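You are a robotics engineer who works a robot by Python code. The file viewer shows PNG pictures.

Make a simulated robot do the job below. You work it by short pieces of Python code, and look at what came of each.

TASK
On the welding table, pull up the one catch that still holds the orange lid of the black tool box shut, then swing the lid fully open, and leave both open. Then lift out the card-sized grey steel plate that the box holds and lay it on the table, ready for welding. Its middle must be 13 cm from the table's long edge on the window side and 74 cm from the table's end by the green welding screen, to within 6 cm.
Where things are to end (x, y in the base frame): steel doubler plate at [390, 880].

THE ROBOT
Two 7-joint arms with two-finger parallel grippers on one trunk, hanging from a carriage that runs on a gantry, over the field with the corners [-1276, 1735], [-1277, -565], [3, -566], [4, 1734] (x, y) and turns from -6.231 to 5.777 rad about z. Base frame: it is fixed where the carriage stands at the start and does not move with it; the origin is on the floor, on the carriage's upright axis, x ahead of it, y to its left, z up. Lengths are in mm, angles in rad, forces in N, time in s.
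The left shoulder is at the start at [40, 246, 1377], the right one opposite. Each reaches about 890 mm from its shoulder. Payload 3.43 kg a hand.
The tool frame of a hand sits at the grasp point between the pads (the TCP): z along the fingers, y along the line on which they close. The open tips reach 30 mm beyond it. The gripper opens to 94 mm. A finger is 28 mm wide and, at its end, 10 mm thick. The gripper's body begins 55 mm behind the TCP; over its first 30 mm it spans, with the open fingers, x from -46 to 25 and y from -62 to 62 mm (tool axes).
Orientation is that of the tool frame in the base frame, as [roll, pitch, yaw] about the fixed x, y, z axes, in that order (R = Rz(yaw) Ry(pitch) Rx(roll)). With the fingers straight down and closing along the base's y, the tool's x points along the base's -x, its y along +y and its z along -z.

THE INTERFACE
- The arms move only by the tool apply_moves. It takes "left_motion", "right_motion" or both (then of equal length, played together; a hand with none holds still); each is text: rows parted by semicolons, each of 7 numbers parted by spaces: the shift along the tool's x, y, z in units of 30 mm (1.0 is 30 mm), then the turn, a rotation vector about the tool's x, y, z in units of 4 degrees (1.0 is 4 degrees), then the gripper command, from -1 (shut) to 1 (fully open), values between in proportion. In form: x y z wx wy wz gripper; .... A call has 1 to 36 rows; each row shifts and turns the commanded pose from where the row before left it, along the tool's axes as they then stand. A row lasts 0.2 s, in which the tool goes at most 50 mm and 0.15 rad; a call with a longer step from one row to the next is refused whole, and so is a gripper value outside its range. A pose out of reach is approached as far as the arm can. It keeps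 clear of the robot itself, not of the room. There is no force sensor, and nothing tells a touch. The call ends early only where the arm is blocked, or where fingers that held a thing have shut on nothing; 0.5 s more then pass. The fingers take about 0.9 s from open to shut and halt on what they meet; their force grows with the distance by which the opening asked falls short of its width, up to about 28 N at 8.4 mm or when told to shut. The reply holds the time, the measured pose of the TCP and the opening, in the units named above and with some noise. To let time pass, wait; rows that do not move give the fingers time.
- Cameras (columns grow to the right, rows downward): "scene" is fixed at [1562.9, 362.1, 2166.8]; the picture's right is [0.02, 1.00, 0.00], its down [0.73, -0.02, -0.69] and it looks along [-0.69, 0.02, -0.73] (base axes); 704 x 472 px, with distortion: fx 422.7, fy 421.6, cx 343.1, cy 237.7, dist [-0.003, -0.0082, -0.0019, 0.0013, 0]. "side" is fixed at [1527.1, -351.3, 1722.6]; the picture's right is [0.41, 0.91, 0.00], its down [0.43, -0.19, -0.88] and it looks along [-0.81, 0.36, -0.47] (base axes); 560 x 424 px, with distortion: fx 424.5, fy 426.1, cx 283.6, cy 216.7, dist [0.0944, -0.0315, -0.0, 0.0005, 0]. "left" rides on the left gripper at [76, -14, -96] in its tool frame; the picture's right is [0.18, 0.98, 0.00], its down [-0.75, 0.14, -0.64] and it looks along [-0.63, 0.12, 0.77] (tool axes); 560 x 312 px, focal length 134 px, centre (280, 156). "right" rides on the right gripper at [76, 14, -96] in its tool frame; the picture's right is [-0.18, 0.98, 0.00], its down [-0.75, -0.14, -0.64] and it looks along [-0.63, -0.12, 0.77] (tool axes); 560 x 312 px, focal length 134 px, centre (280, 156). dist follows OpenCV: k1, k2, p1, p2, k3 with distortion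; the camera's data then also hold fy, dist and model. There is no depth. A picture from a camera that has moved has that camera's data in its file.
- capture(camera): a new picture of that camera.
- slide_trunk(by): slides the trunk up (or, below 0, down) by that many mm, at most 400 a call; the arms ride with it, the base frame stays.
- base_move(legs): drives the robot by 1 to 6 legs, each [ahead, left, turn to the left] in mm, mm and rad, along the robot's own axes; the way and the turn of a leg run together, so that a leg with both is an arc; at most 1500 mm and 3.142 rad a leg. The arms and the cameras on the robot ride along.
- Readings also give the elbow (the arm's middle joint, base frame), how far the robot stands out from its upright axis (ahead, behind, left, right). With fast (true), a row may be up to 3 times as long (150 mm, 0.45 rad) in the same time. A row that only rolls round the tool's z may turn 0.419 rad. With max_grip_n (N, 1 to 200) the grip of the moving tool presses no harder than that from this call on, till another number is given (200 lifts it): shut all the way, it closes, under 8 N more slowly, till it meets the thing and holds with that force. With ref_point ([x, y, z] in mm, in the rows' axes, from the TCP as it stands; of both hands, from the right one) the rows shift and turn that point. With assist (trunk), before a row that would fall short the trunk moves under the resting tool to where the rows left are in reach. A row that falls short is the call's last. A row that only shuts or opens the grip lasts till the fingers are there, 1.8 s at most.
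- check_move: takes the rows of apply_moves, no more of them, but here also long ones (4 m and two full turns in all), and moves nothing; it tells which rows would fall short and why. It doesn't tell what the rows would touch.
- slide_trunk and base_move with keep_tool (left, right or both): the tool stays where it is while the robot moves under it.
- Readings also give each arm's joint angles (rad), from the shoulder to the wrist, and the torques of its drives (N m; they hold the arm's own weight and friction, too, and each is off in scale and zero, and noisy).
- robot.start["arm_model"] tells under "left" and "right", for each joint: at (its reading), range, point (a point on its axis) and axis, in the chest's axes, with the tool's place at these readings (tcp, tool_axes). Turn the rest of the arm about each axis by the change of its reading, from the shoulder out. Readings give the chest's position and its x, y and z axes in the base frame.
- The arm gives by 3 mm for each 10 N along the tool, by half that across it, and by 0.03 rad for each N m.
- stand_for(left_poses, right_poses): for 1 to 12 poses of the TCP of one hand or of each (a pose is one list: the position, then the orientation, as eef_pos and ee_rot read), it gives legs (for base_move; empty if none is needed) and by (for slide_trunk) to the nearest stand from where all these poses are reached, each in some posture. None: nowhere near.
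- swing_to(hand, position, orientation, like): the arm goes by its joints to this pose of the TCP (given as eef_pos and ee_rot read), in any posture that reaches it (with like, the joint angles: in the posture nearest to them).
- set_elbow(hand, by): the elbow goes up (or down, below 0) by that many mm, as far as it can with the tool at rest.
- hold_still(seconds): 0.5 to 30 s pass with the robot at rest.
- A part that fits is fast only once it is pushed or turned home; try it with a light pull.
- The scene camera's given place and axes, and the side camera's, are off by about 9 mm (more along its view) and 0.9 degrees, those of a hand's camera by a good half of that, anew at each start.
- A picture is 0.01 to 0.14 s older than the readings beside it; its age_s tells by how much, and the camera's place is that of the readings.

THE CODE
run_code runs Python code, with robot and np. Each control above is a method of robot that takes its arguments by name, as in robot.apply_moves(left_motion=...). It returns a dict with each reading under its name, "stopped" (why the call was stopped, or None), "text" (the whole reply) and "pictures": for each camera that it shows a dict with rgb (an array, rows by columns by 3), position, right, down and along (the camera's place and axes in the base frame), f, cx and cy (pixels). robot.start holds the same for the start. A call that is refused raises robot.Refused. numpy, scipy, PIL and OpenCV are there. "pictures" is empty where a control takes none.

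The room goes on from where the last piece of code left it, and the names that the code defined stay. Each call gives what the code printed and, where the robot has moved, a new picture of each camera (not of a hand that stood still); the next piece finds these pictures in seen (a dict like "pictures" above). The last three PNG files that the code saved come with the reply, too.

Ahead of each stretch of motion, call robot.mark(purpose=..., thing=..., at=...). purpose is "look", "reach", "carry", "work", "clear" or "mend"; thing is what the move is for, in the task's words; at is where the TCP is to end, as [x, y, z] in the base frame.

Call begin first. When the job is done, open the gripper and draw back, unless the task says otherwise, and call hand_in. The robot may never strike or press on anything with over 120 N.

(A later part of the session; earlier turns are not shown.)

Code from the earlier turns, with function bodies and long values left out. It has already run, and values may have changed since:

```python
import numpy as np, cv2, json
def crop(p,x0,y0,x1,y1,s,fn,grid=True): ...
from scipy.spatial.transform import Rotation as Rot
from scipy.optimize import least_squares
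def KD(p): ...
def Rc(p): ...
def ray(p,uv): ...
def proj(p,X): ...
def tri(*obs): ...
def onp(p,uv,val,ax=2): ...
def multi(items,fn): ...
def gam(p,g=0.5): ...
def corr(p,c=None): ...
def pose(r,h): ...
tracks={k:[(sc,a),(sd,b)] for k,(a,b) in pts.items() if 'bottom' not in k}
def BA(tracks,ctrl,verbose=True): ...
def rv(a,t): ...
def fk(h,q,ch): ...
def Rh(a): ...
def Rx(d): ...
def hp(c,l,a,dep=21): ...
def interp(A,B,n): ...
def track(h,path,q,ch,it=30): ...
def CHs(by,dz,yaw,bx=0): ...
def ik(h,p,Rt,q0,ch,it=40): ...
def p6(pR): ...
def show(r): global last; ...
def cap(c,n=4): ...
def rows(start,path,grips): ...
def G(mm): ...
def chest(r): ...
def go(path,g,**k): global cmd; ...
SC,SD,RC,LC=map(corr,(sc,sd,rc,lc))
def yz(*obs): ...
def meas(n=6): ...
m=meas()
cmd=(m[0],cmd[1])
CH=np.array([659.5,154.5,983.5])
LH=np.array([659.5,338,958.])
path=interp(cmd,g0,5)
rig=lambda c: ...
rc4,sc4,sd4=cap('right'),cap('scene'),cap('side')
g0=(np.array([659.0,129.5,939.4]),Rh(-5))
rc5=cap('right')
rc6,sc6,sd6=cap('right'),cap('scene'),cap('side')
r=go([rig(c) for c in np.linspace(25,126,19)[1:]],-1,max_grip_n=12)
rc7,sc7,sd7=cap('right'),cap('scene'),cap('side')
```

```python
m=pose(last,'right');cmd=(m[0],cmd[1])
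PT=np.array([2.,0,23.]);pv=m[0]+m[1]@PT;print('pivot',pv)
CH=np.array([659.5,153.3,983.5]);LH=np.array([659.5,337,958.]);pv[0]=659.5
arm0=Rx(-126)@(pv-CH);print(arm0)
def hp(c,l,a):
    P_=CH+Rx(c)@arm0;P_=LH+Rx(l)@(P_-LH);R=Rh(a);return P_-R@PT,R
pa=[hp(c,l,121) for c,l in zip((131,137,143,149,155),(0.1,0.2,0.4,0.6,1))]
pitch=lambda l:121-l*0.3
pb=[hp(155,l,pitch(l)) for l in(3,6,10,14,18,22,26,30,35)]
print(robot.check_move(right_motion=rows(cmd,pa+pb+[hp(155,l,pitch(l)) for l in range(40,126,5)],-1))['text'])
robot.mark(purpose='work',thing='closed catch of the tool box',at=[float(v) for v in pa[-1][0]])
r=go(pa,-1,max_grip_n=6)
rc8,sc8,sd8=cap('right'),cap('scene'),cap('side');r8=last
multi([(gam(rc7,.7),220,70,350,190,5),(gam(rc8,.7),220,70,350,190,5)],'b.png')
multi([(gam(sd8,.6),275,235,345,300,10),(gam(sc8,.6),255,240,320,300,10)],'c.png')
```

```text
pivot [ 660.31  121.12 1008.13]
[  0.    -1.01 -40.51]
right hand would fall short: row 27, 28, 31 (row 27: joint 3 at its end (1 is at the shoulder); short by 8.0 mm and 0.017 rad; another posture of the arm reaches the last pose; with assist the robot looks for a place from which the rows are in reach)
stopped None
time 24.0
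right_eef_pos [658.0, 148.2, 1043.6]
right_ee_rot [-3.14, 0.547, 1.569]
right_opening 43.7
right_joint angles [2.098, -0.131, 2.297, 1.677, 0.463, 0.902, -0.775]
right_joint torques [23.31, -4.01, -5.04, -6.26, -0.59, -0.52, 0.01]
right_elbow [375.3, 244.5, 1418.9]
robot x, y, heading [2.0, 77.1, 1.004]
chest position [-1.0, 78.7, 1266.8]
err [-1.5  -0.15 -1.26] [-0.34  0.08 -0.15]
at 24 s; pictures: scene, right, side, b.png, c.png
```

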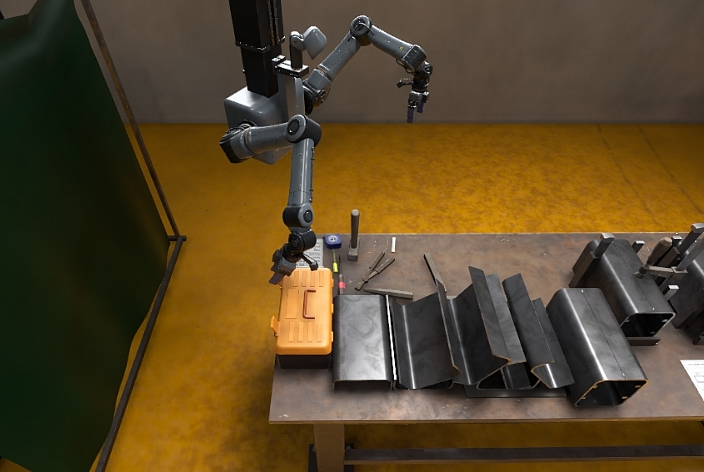

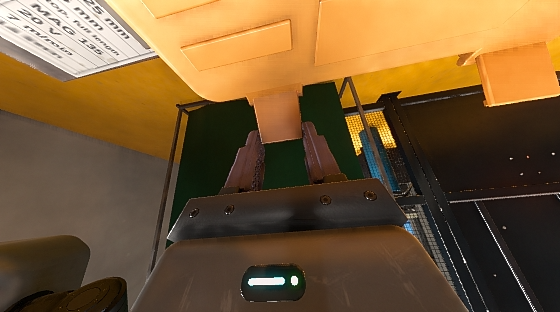

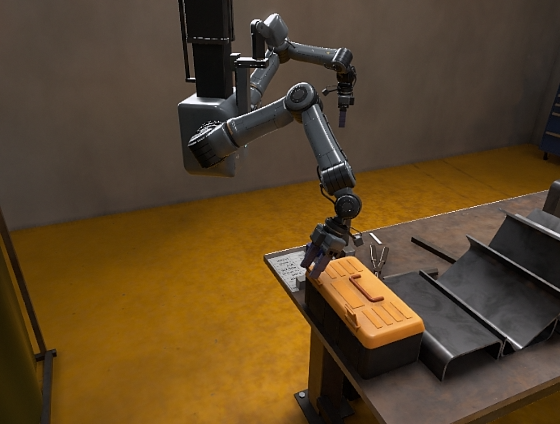

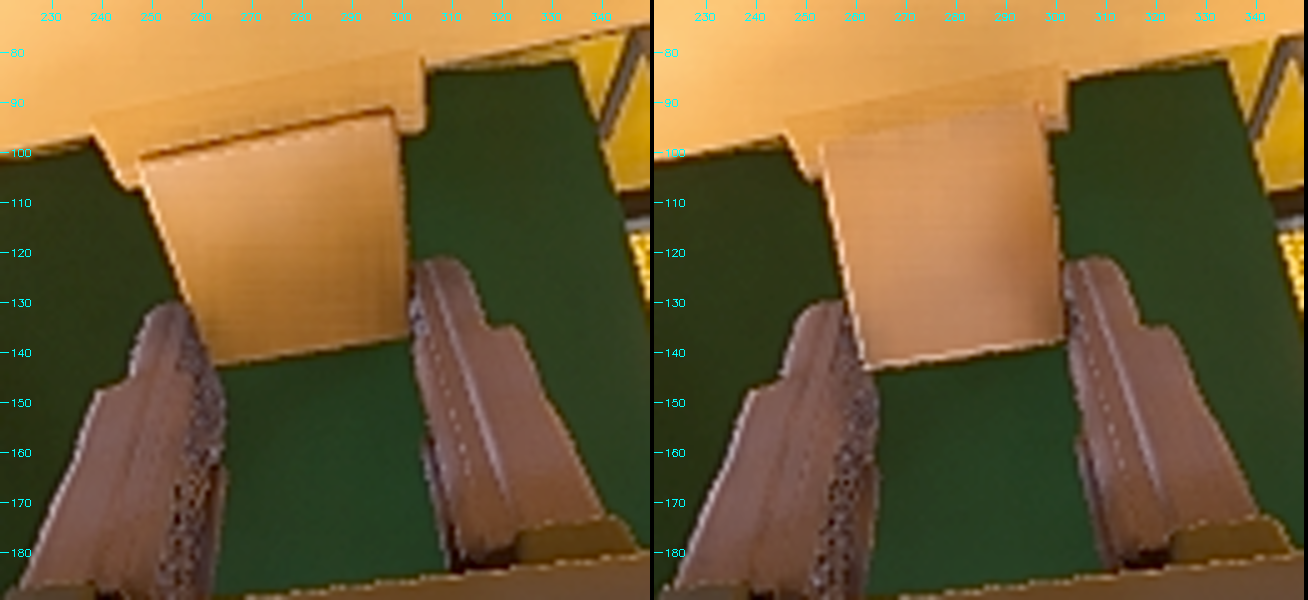

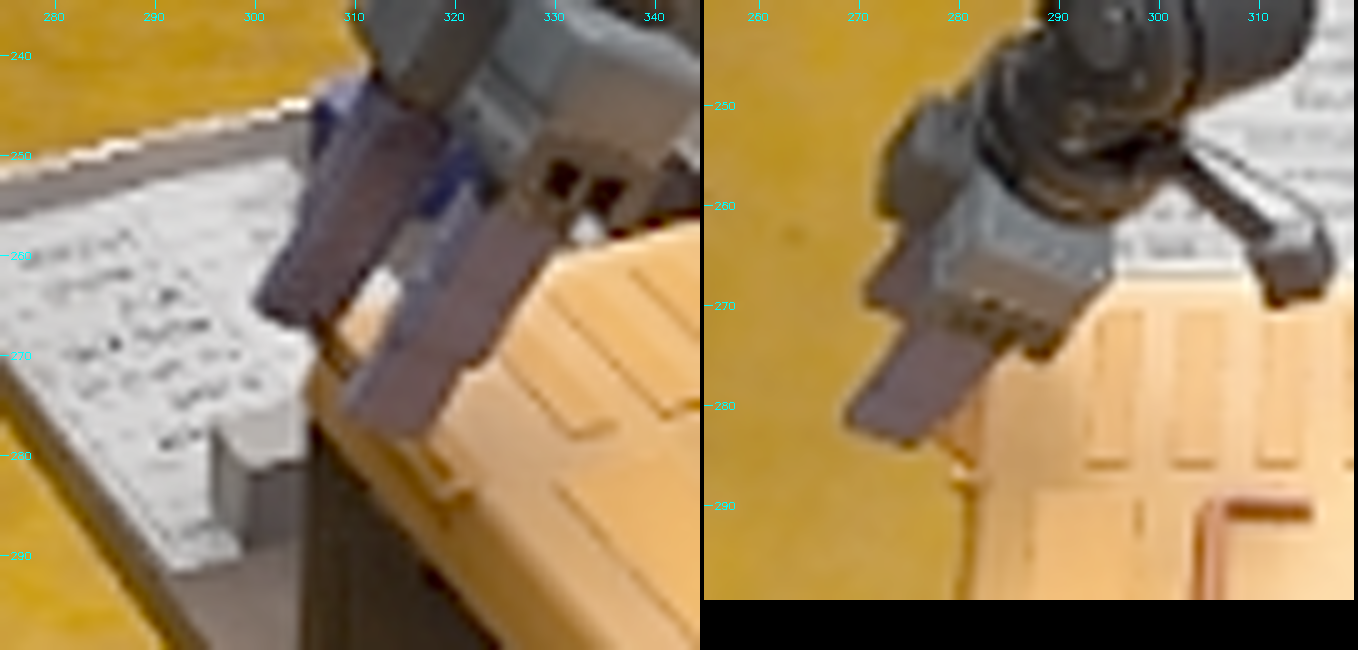

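```python
for k in(0.2,0.3,0.4,0.5):
    print(k,robot.check_move(right_motion=rows(cmd,[hp(155,l,121-k*l) for l in range(5,131,5)],-1))['text'])
robot.mark(purpose='work',thing='orange lid of the tool box',at=[float(v) for v in hp(155,105,pitch(105))[0]])
r=go(pb,-1,max_grip_n=8)
rc9,sc9,sd9=cap('right'),cap('scene'),cap('side');r9=last
multi([(gam(rc8,.7),220,70,350,190,5),(gam(rc9,.7),220,70,350,190,5)],'b.png')
multi([(gam(sd9,.6),290,200,440,390,5),(gam(sc9,.6),260,230,350,375,6)],'c.png')
```

```text
0.2 right hand would fall short: row 16, 17, 18, 19, 20, 21, 22, 24 (row 16: joint 3 at its end (1 is at the shoulder); short by 7.0 mm and 0.0 rad; another posture of the arm reaches the last pose; with assist the robot looks for a place from which the rows are in reach)
0.3 right hand would fall short: row 21, 22 (row 21: joint 3 at its end (1 is at the shoulder); short by 10.0 mm and 0.017 rad; another posture of the arm reaches the last pose; with assist the robot looks for a place from which the rows are in reach)
0.4 every row is in reach
0.5 every row is in reach
stopped None
time 26.3
right_eef_pos [659.1, 216.3, 1144.2]
right_ee_rot [3.141, 0.366, 1.566]
right_opening 44.0
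right_joint angles [2.337, -0.108, 2.353, 1.581, 0.578, 1.068, -0.67]
right_joint torques [22.81, -5.16, -3.05, -8.13, -0.2, -0.13, 0.04]
right_elbow [356.2, 206.3, 1485.0]
robot x, y, heading [2.0, 77.1, 1.004]
chest position [-0.7, 78.6, 1266.8]
err [-0.4   0.94 -2.01] [-0.47 -0.03 -0.26]
at 26 s; pictures: scene, right, side, b.png, c.png
```

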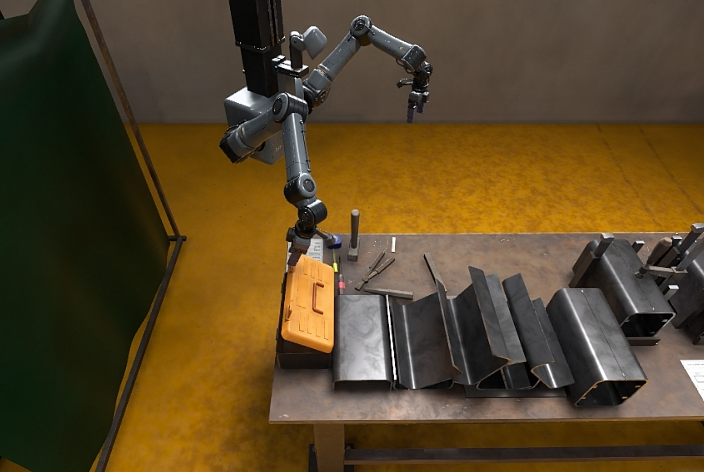

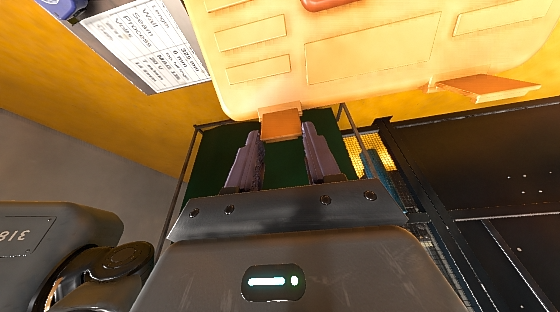

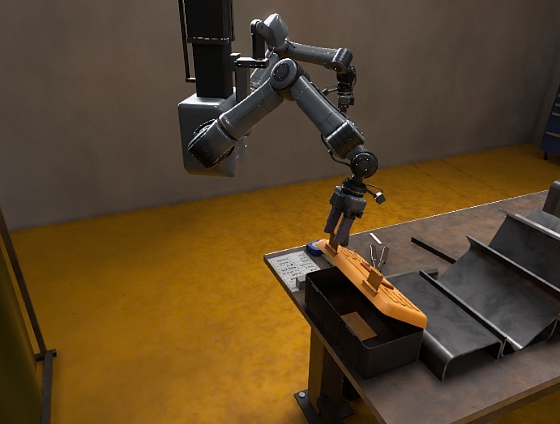

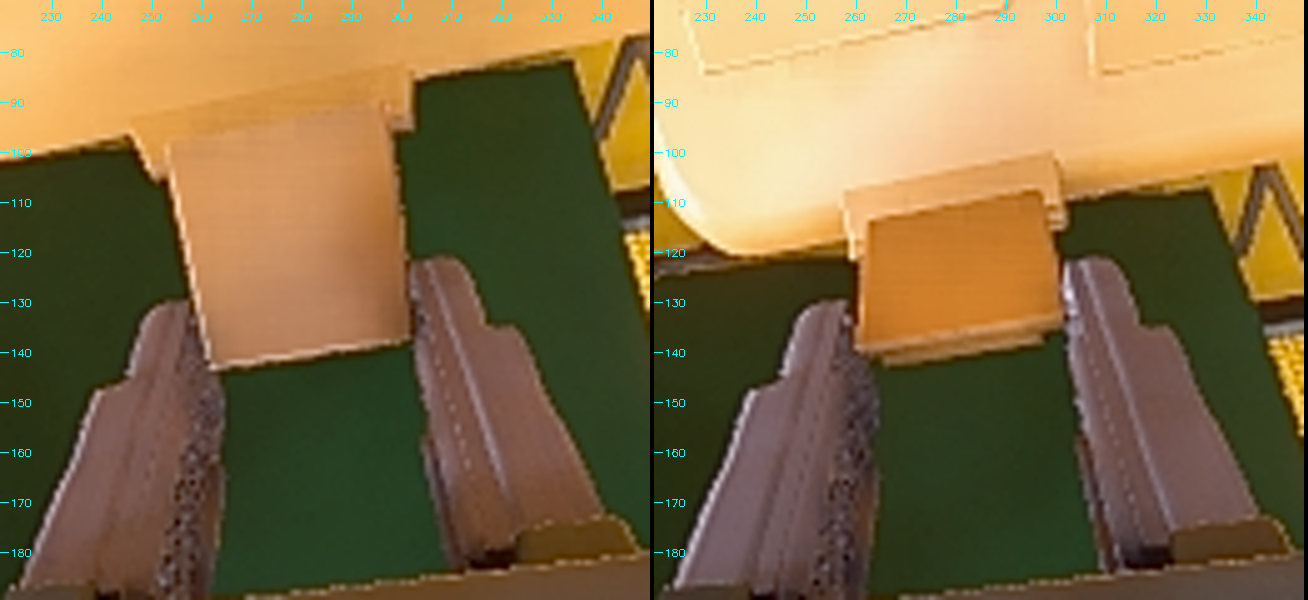

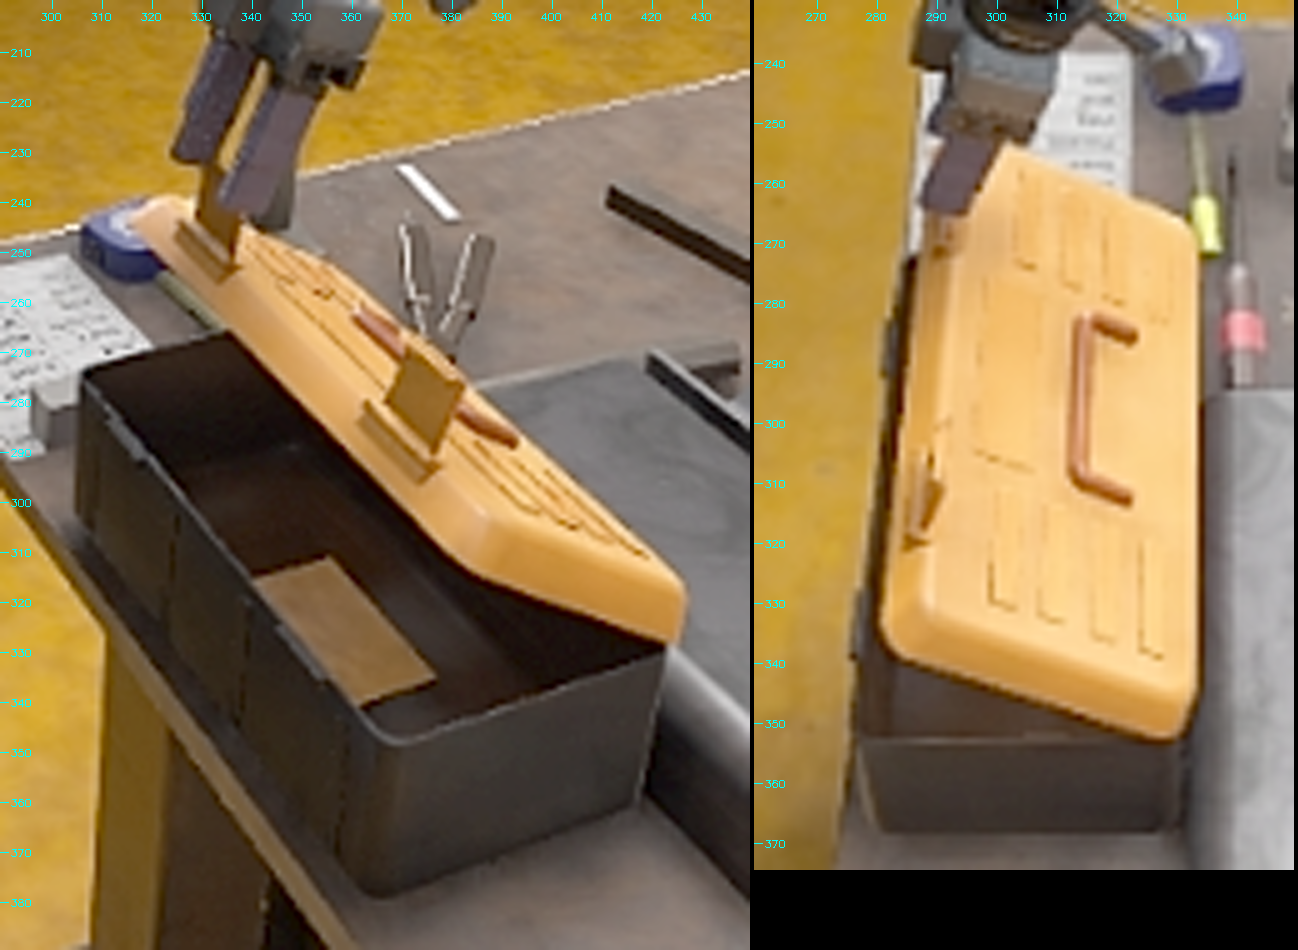

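```python
RC9=corr(rc9);m=pose(r9,'right')
def T(X,m=None):
    m=m or pose(last,'right');return m[1].T@(np.array(X)-m[0])
F={k:tri(*[(corr(p),uv) for p,uv in v])[0] for k,v in tracks.items()}
def lidfit(obs,free_h=False):
    def f(x):
        H=LH+(np.array([0,x[1],x[2]]) if free_h else 0)
        return np.concatenate([proj(p,H+Rx(x[0])@(F[k]-H)+[x[3],0,0])-uv for k,p,uv in obs]+[x[1:]/5])
    s=least_squares(f,np.array([60.,0,0,0]));print('fit',s.x,s.fun);return s.x
x=lidfit([('rib near1',RC9,(290.5,72)),('rib near1 start',RC9,(229.7,84.3)),('panel near-front',RC9,(308,84.3)),('panel far-front',RC9,(428,62)),
 ('handle corner far',SC,(314,308.7)),('handle end far',SC,(322.5,312.7)),('panel far-front',SC,(296.3,304.7)),('rib far1',SC,(299.5,329.5)),('open catch tip far',SD,(382.5,275.5)),('open catch tip near',SD,(371.3,266.3))],True)
l=x[0];H=LH+[0,x[1],x[2]];chn=H+Rx(l)@(CH-H);print('catch hinge in tool',T(chn))
def width_pt(p,a,b,w):
    o,d1=ray(p,a);_,d2=ray(p,b)
    s=np.linalg.lstsq(np.c_[-d1,d2],[w,0,0],rcond=None)[0];return o+(d1*s[0]+d2*s[1])/2
print('tip now',T(width_pt(RC9,(260.7,138.3),(300.3,133.3),44)),'root',T(width_pt(RC9,(262.3,114),(297.3,107.3),44)))
print('tip before',T(width_pt(corr(rc8),(261.7,143.3),(301.5,138),44),pose(r8,'right')))
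crop(gam(rc9,1.5),200,0,560,160,4,'a.png')
```

```text
fit [33.18  2.24  0.37 -1.31] [ 0.18  0.36  0.51  0.03 -1.27  0.63  0.37 -1.36 -0.95 -0.12 -0.16 -0.18 -0.06 -0.03 -1.26 -0.35 -0.41  0.55  0.91 -0.02  0.45  0.07 -0.26]
catch hinge in tool [ 4.89  0.45 65.63]
tip now [ 1.97 -3.09 29.43] root [15.91 -1.22 65.22]
tip before [-1.52 -0.88 26.45]
at 26 s; pictures: a.png
```

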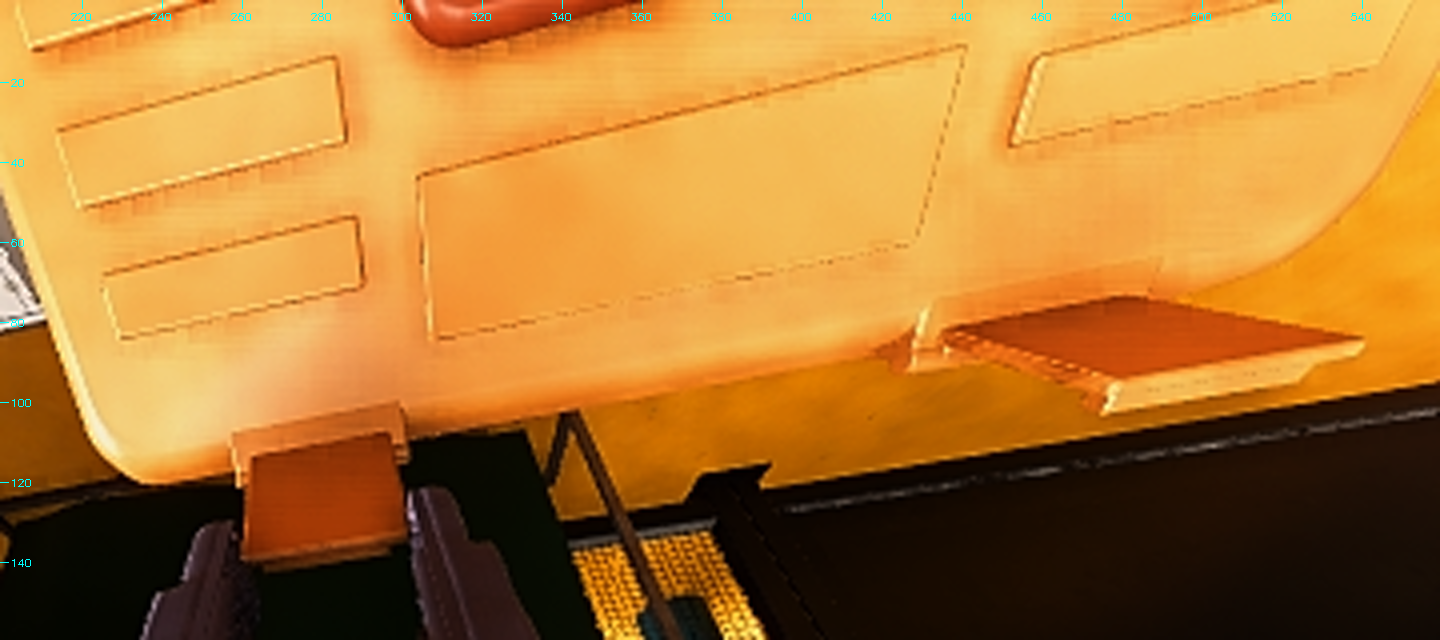

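```python
LH=np.array([659.5,338,958.])
for sch in([110.5,112,108,98,85,72],[110.5,110,103,92,80,70],[110.5,107,98,88,78,68]):
    pf=lambda l:np.interp(l,[35,55,70,85,100,120],sch)
    print(sch,robot.check_move(right_motion=rows(cmd,[hp(155,l,pf(l)) for l in range(40,126,5)],-1))['text'])
for uv in[(355.3,310.7),(377,335.3),(361.5,340.8),(340.5,314.8)]: print(onp(SD,uv,858),onp(SD,uv,875))
```

```text
[110.5, 112, 108, 98, 85, 72] every row is in reach
[110.5, 110, 103, 92, 80, 70] every row is in reach
[110.5, 107, 98, 88, 78, 68] every row is in reach
[696.9 282.2 858. ] [713.3 269.7 875. ]
[809.2 280.7 858. ] [823.4 268.3 875. ]
[809.8 228.3 858. ] [824.  216.9 875. ]
[694.9 230.8 858. ] [711.3 219.4 875. ]
at 26 s; pictures: scene, side
```

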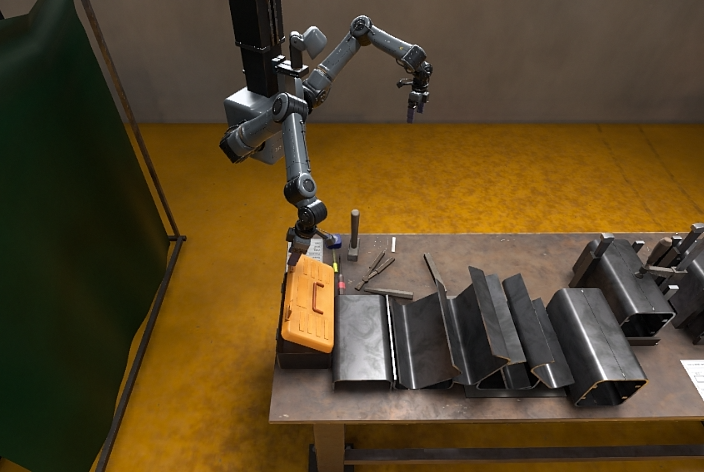

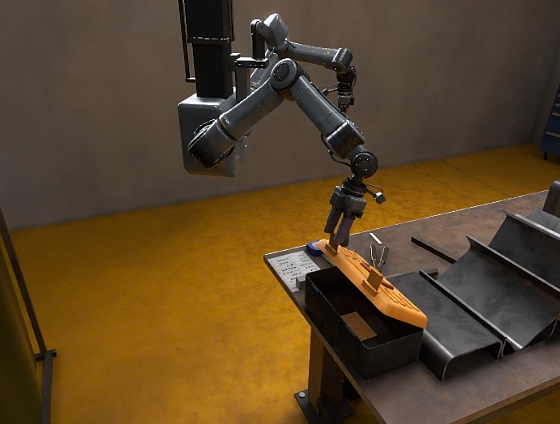

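```python
pf=lambda l:np.interp(l,[35,55,70,85,100,120],[110.5,112,108,98,85,72])
r=go([hp(155,l,pf(l)) for l in list(range(39,90,5))+[93]],-1,max_grip_n=16)
rc10,sc10,sd10=cap('right'),cap('scene'),cap('side');r10=last
multi([(gam(rc9,1),220,70,350,190,5),(gam(rc10,1),220,70,350,190,5)],'b.png')
multi([(gam(sd10,.6),300,190,470,390,5),(gam(sc10,.6),270,230,360,375,6)],'c.png')
```

```text
stopped None
time 29.1
right_eef_pos [659.2, 410.8, 1177.9]
right_ee_rot [-3.141, 0.024, 1.566]
right_opening 43.3
right_joint angles [2.185, 0.07, 2.55, 0.929, 1.101, 1.1, 0.065]
right_joint torques [25.72, -4.61, -0.29, -9.22, -0.17, -0.49, -0.14]
right_elbow [418.3, 202.2, 1440.2]
robot x, y, heading [2.0, 77.1, 1.004]
chest position [-0.6, 78.8, 1266.1]
err [-0.3   1.31 -0.48] [-0.31  0.03 -0.28]
at 29 s; pictures: scene, right, side, b.png, c.png
```

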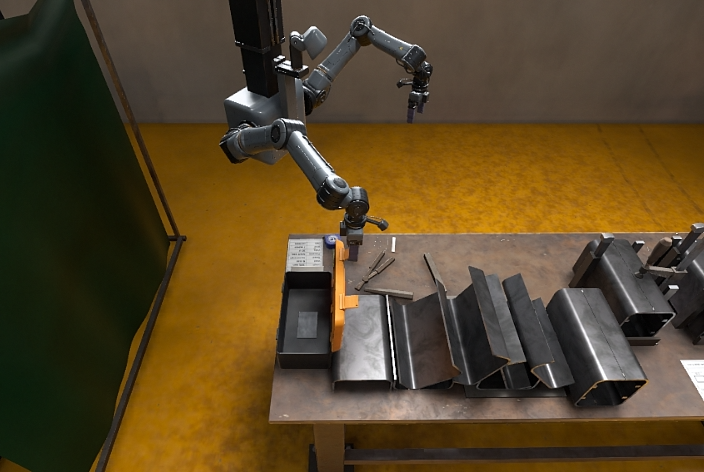

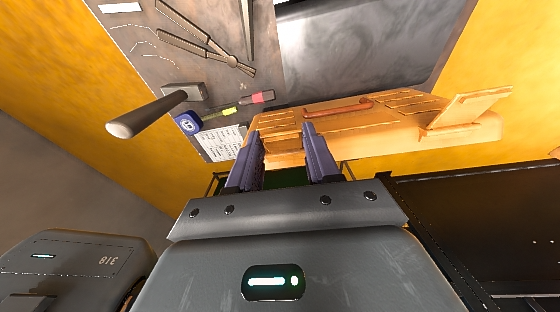

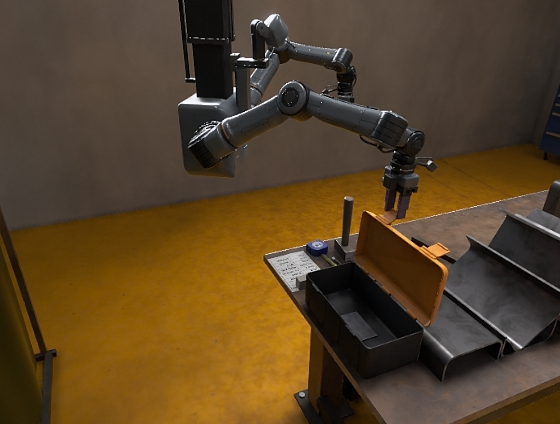

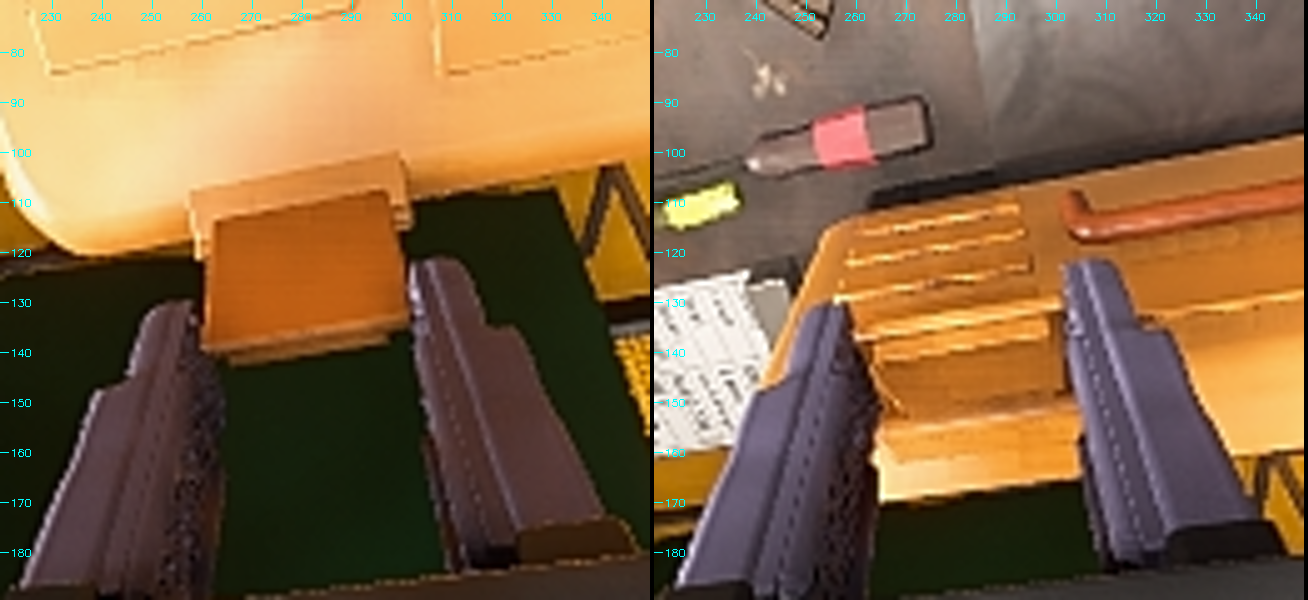

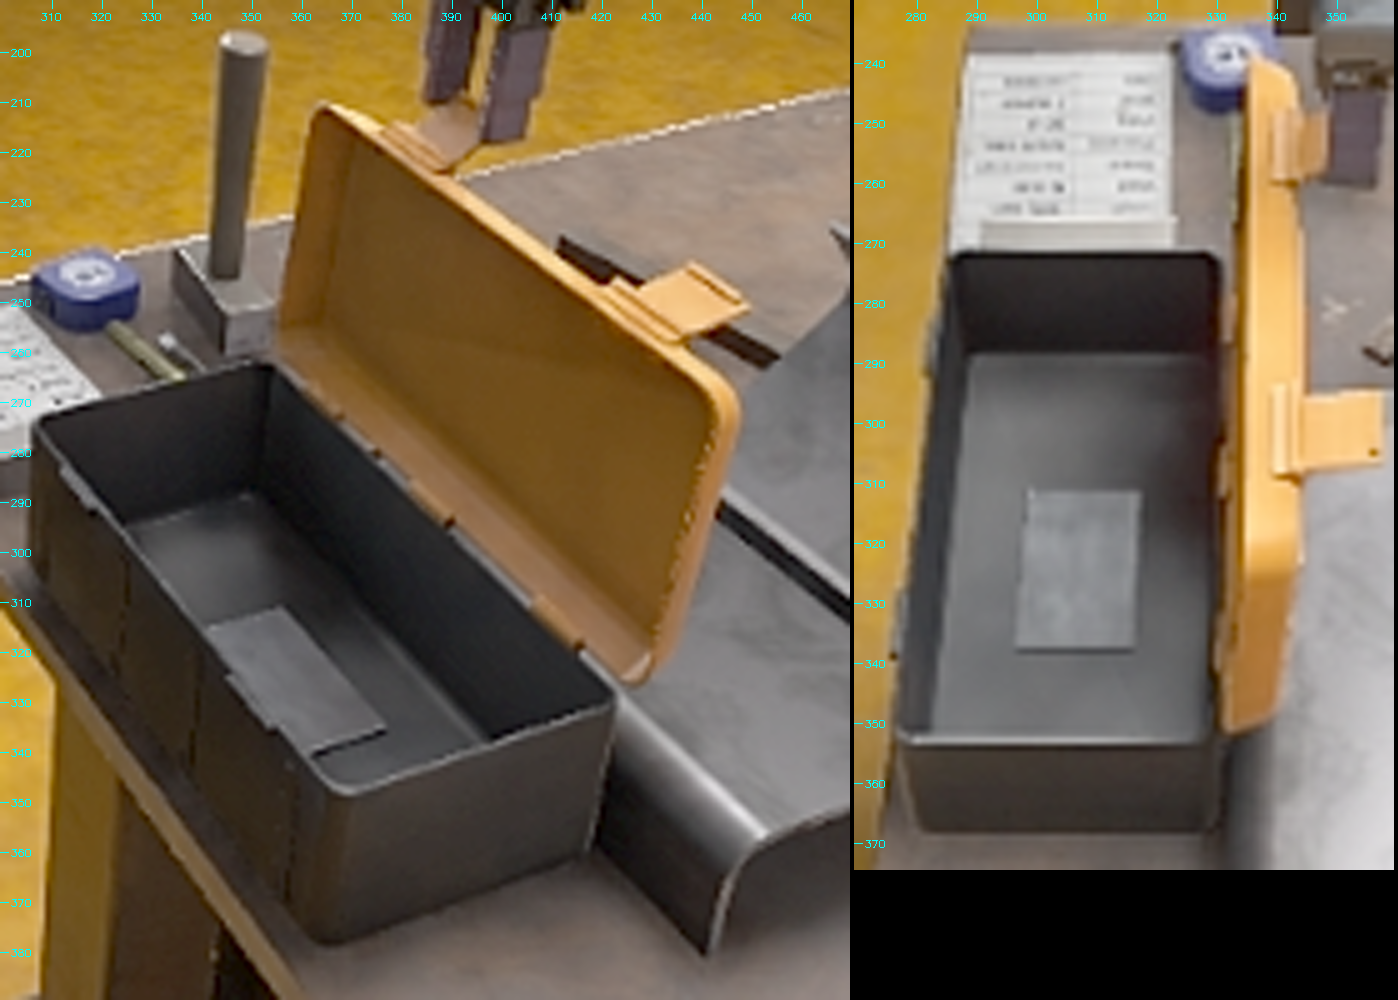

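```python
x=lidfit([('open catch tip far',SD,(449.5,251.3)),('open catch tip near',SD,(438,241.7)),('open catch tip far',SC,(357.7,306.5)),('open catch tip near',SC,(357.5,294.7))],True)
path=[hp(c,l,pf(l)) for c,l in((156,96),(157,99),(158,102),(159,105),(160,107))]
print(robot.check_move(right_motion=rows(cmd,path,-1))['text'])
r=go(path,-1,max_grip_n=1.5)
rc11,sc11,sd11=cap('right'),cap('scene'),cap('side');r11=last
multi([(gam(rc10,1),220,70,350,190,5),(gam(rc11,1),220,70,350,190,5)],'b.png')
multi([(gam(sd11,.6),300,190,480,390,5),(gam(sc11,.6),270,230,380,375,6)],'c.png')
```

```text
fit [93.61  0.81  0.24  0.7 ] [ 0.11 -0.75 -0.13  0.92 -0.07 -0.21  0.08  0.05  0.16  0.05  0.14]
every row is in reach
stopped None
time 30.4
right_eef_pos [658.8, 451.5, 1151.0]
right_ee_rot [3.136, -0.167, 1.565]
right_opening 43.7
right_joint angles [2.107, 0.021, 2.44, 0.911, 1.162, 0.778, 0.11]
right_joint torques [26.29, -4.15, -0.7, -7.35, 0.18, -0.54, -0.01]
right_elbow [416.3, 220.4, 1421.3]
robot x, y, heading [2.0, 77.1, 1.004]
chest position [-0.3, 78.9, 1266.2]
err [-0.7   0.4   0.37] [ 0.02 -0.32 -0.39]
at 30 s; pictures: scene, right, side, b.png, c.png
```

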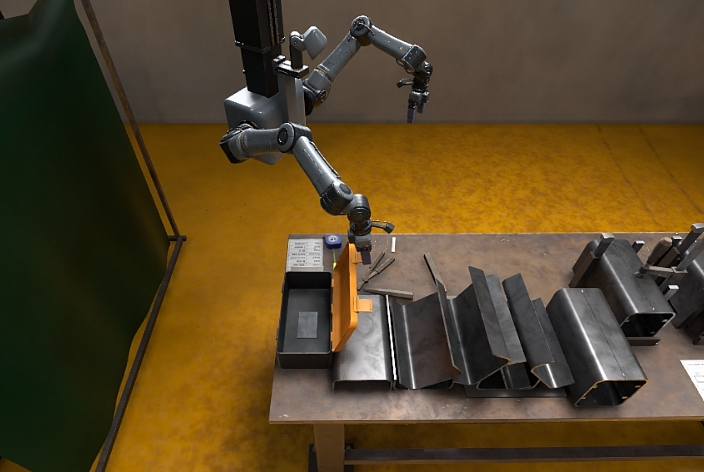

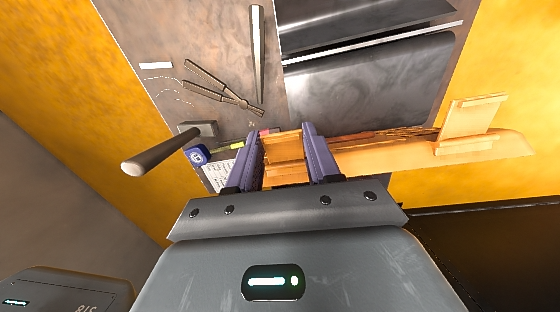

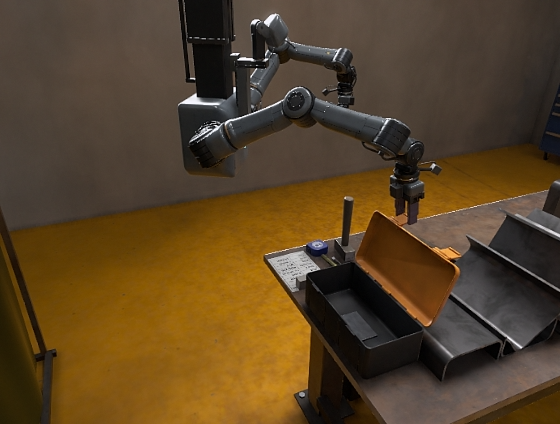

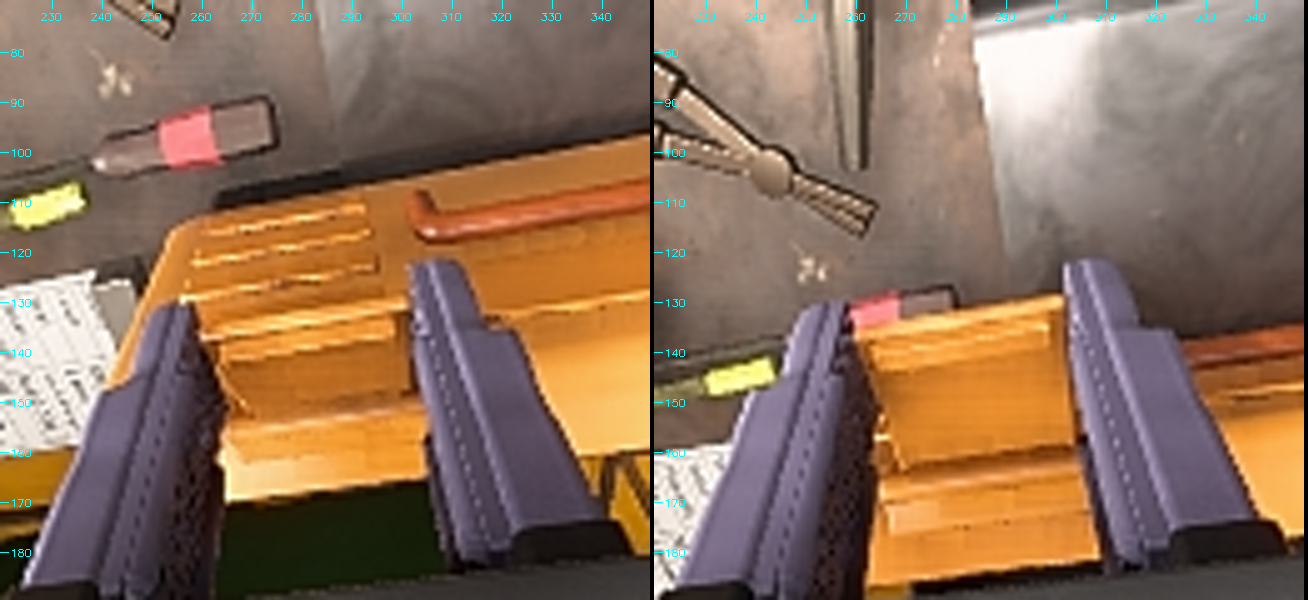

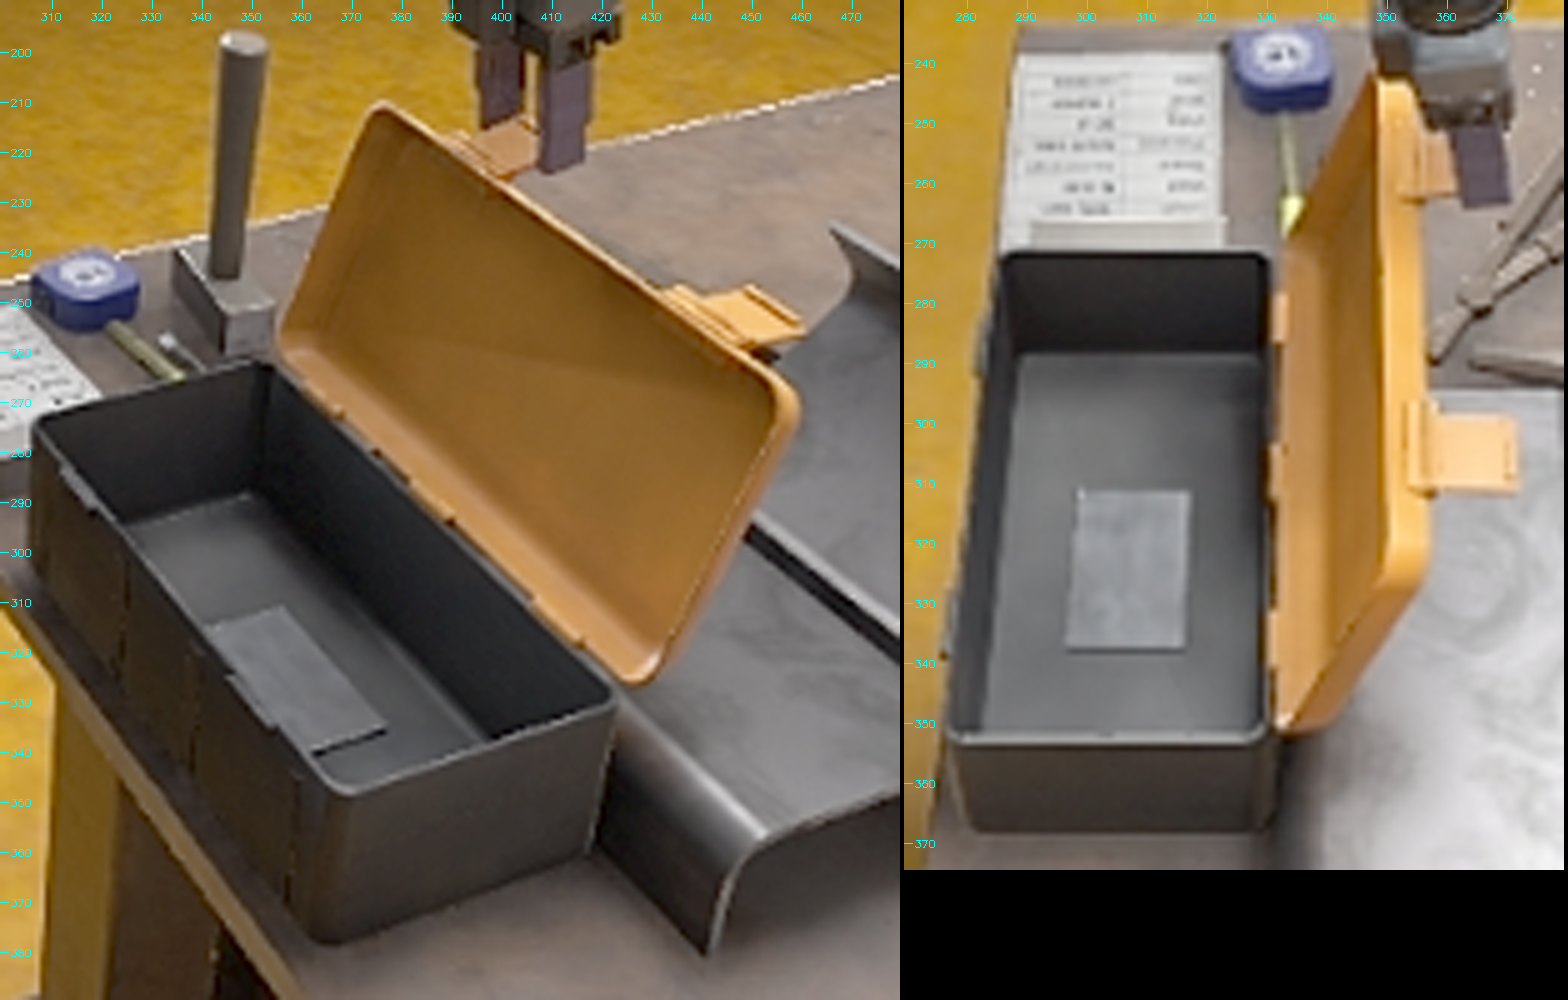

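```python
x=lidfit([('open catch tip far',SD,(461,256)),('open catch tip near',SD,(449.8,246.3)),('open catch tip far',SC,(371.7,311.3)),('open catch tip near',SC,(371.7,299))],True)
path=[hp(c,l,pf(l)) for c,l in((160,109),(161,111),(161,113),(162,115))]
print(robot.check_move(right_motion=rows(cmd,path,-1))['text'])
r=go(path,-1)
rc12,sc12,sd12=cap('right'),cap('scene'),cap('side');r12=last
multi([(gam(rc11,1),220,70,350,190,5),(gam(rc12,1),220,70,350,190,5)],'b.png')
multi([(gam(sd12,.6),300,190,480,390,5),(gam(sc12,.6),270,230,390,375,6)],'c.png')
```

```text
fit [107.81   1.77   0.33   1.28] [ 0.25 -0.97 -0.53  0.96  0.3  -0.37 -0.17  0.5   0.35  0.07  0.26]
every row is in reach
stopped None
time 31.7
right_eef_pos [658.6, 473.1, 1132.0]
right_ee_rot [-3.14, -0.254, 1.569]
right_opening 43.8
right_joint angles [2.049, 0.009, 2.402, 0.885, 1.169, 0.634, 0.124]
right_joint torques [25.58, -2.82, -0.77, -7.81, -0.34, -1.05, 0.06]
right_elbow [415.4, 229.1, 1399.9]
robot x, y, heading [2.0, 77.1, 1.004]
chest position [-0.6, 78.7, 1266.8]
err [-0.9   1.64  1.59] [-0.2   0.09 -0.08]
at 32 s; pictures: scene, right, side, b.png, c.png
```

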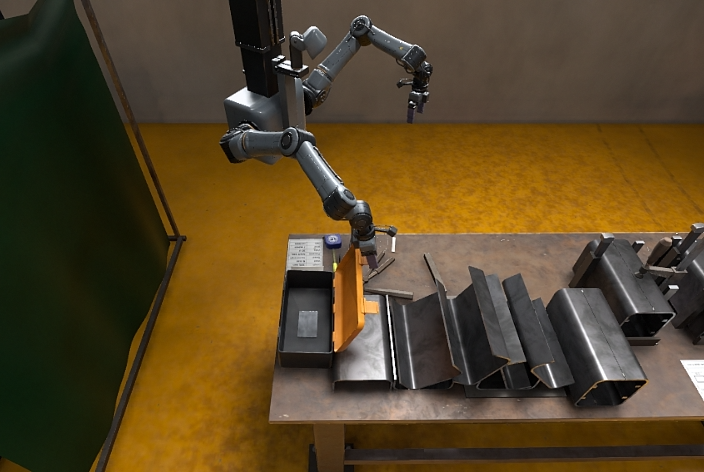

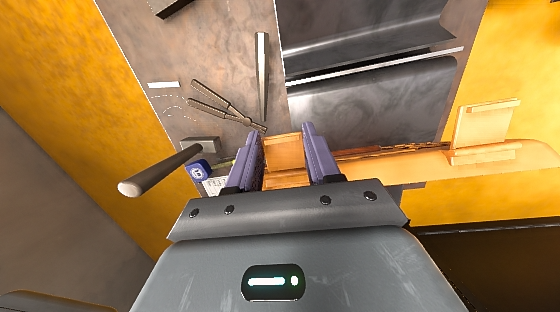

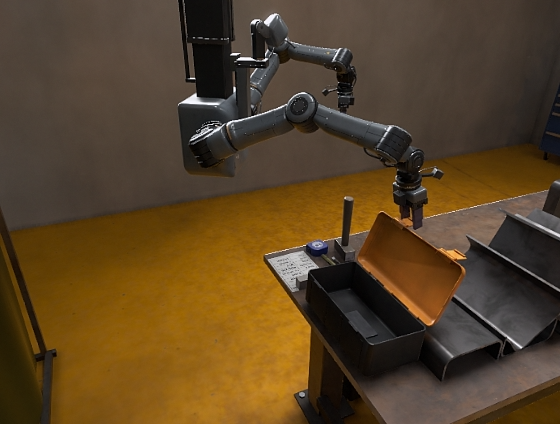

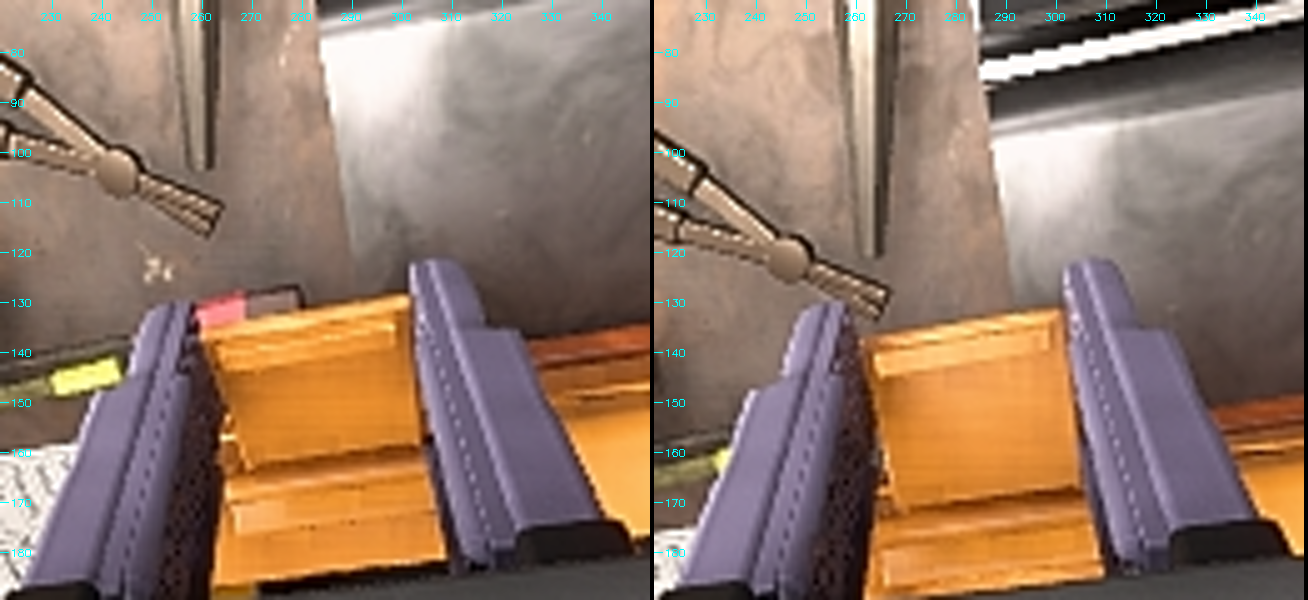

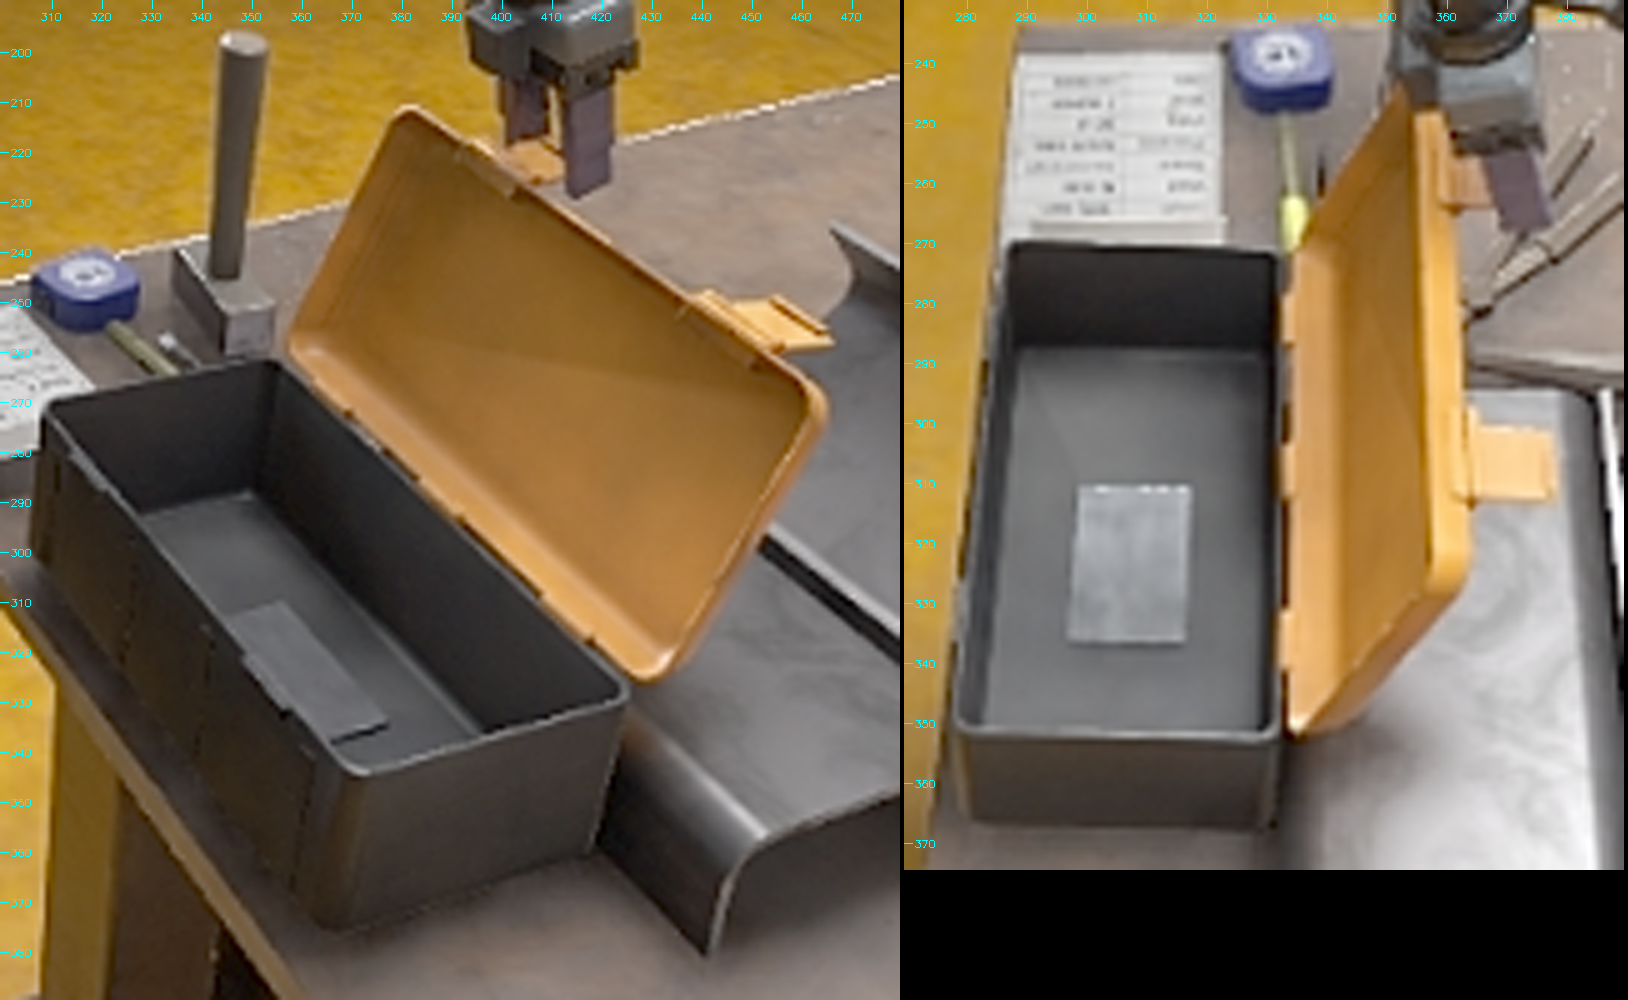

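```python
E0=np.array([659.5,330,848.])
obs=[((279,352.5),(368,348.6),(281,351.2),(372.5,344.6)),((329,352.7),(422,329),(331,352.6),(425,328)),((287,271.7),(307,274),(288,270.2),(309.5,270.5))]
Xs=[tri((SC,a),(SD,b))[0] for a,b,_,_ in obs];print(Xs)
def f(x):
    o=[]
    for X,(a,b,c,d) in zip(Xs,obs):
        Y=E0+Rx(x[0])@(X-E0)+[0,x[1],0]
        o+=list(proj(SC,Y)-proj(SC,X)-np.subtract(c,a))+list(proj(SD,Y)-proj(SD,X)-np.subtract(d,b))
    return o
s=least_squares(f,[2,0]);print(s.x,s.fun);tilt=s.x[0]
pc=[tri((SC,a),(SD,b)) for a,b in[((317.2,311.2),(355.5,310.7)),((316.3,337.3),(377,335.3))]];print(pc)
z=np.mean([p[0][2] for p in pc])
print([onp(SC,uv,z) for uv in[(298.2,311.2),(317.2,311.2),(316.3,337.3),(296.5,337.3)]])
print('box floor',tri((SC,(329,288.3)),(SD,(350,288))))
multi([(gam(sd11,.6),335,300,390,350,13),(gam(sc11,.6),285,300,335,350,13)],'c.png')
```

```text
[array([911.5, 169.7, 944.8]), array([916.9, 330.5, 952.8]), array([583.6, 170.9, 951.1])]
[3.69 1.64] [ 0.23 -0.27 -1.29 -0.11  0.62  0.12 -0.41  0.18  1.07 -0.21  0.1   0.16]
[(array([696.9, 283.1, 857.4]), [0.3, 0.3]), (array([806. , 283.1, 854.8]), [0.4, 0.4])]
[array([695.8, 212.5, 856.1]), array([696.5, 283.2, 856.1]), array([806.3, 283.1, 856.1]), array([805.7, 213. , 856.1])]
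box floor (array([595.7, 326.6, 860.3]), [1.4, 1.4])
at 32 s; pictures: c.png
```

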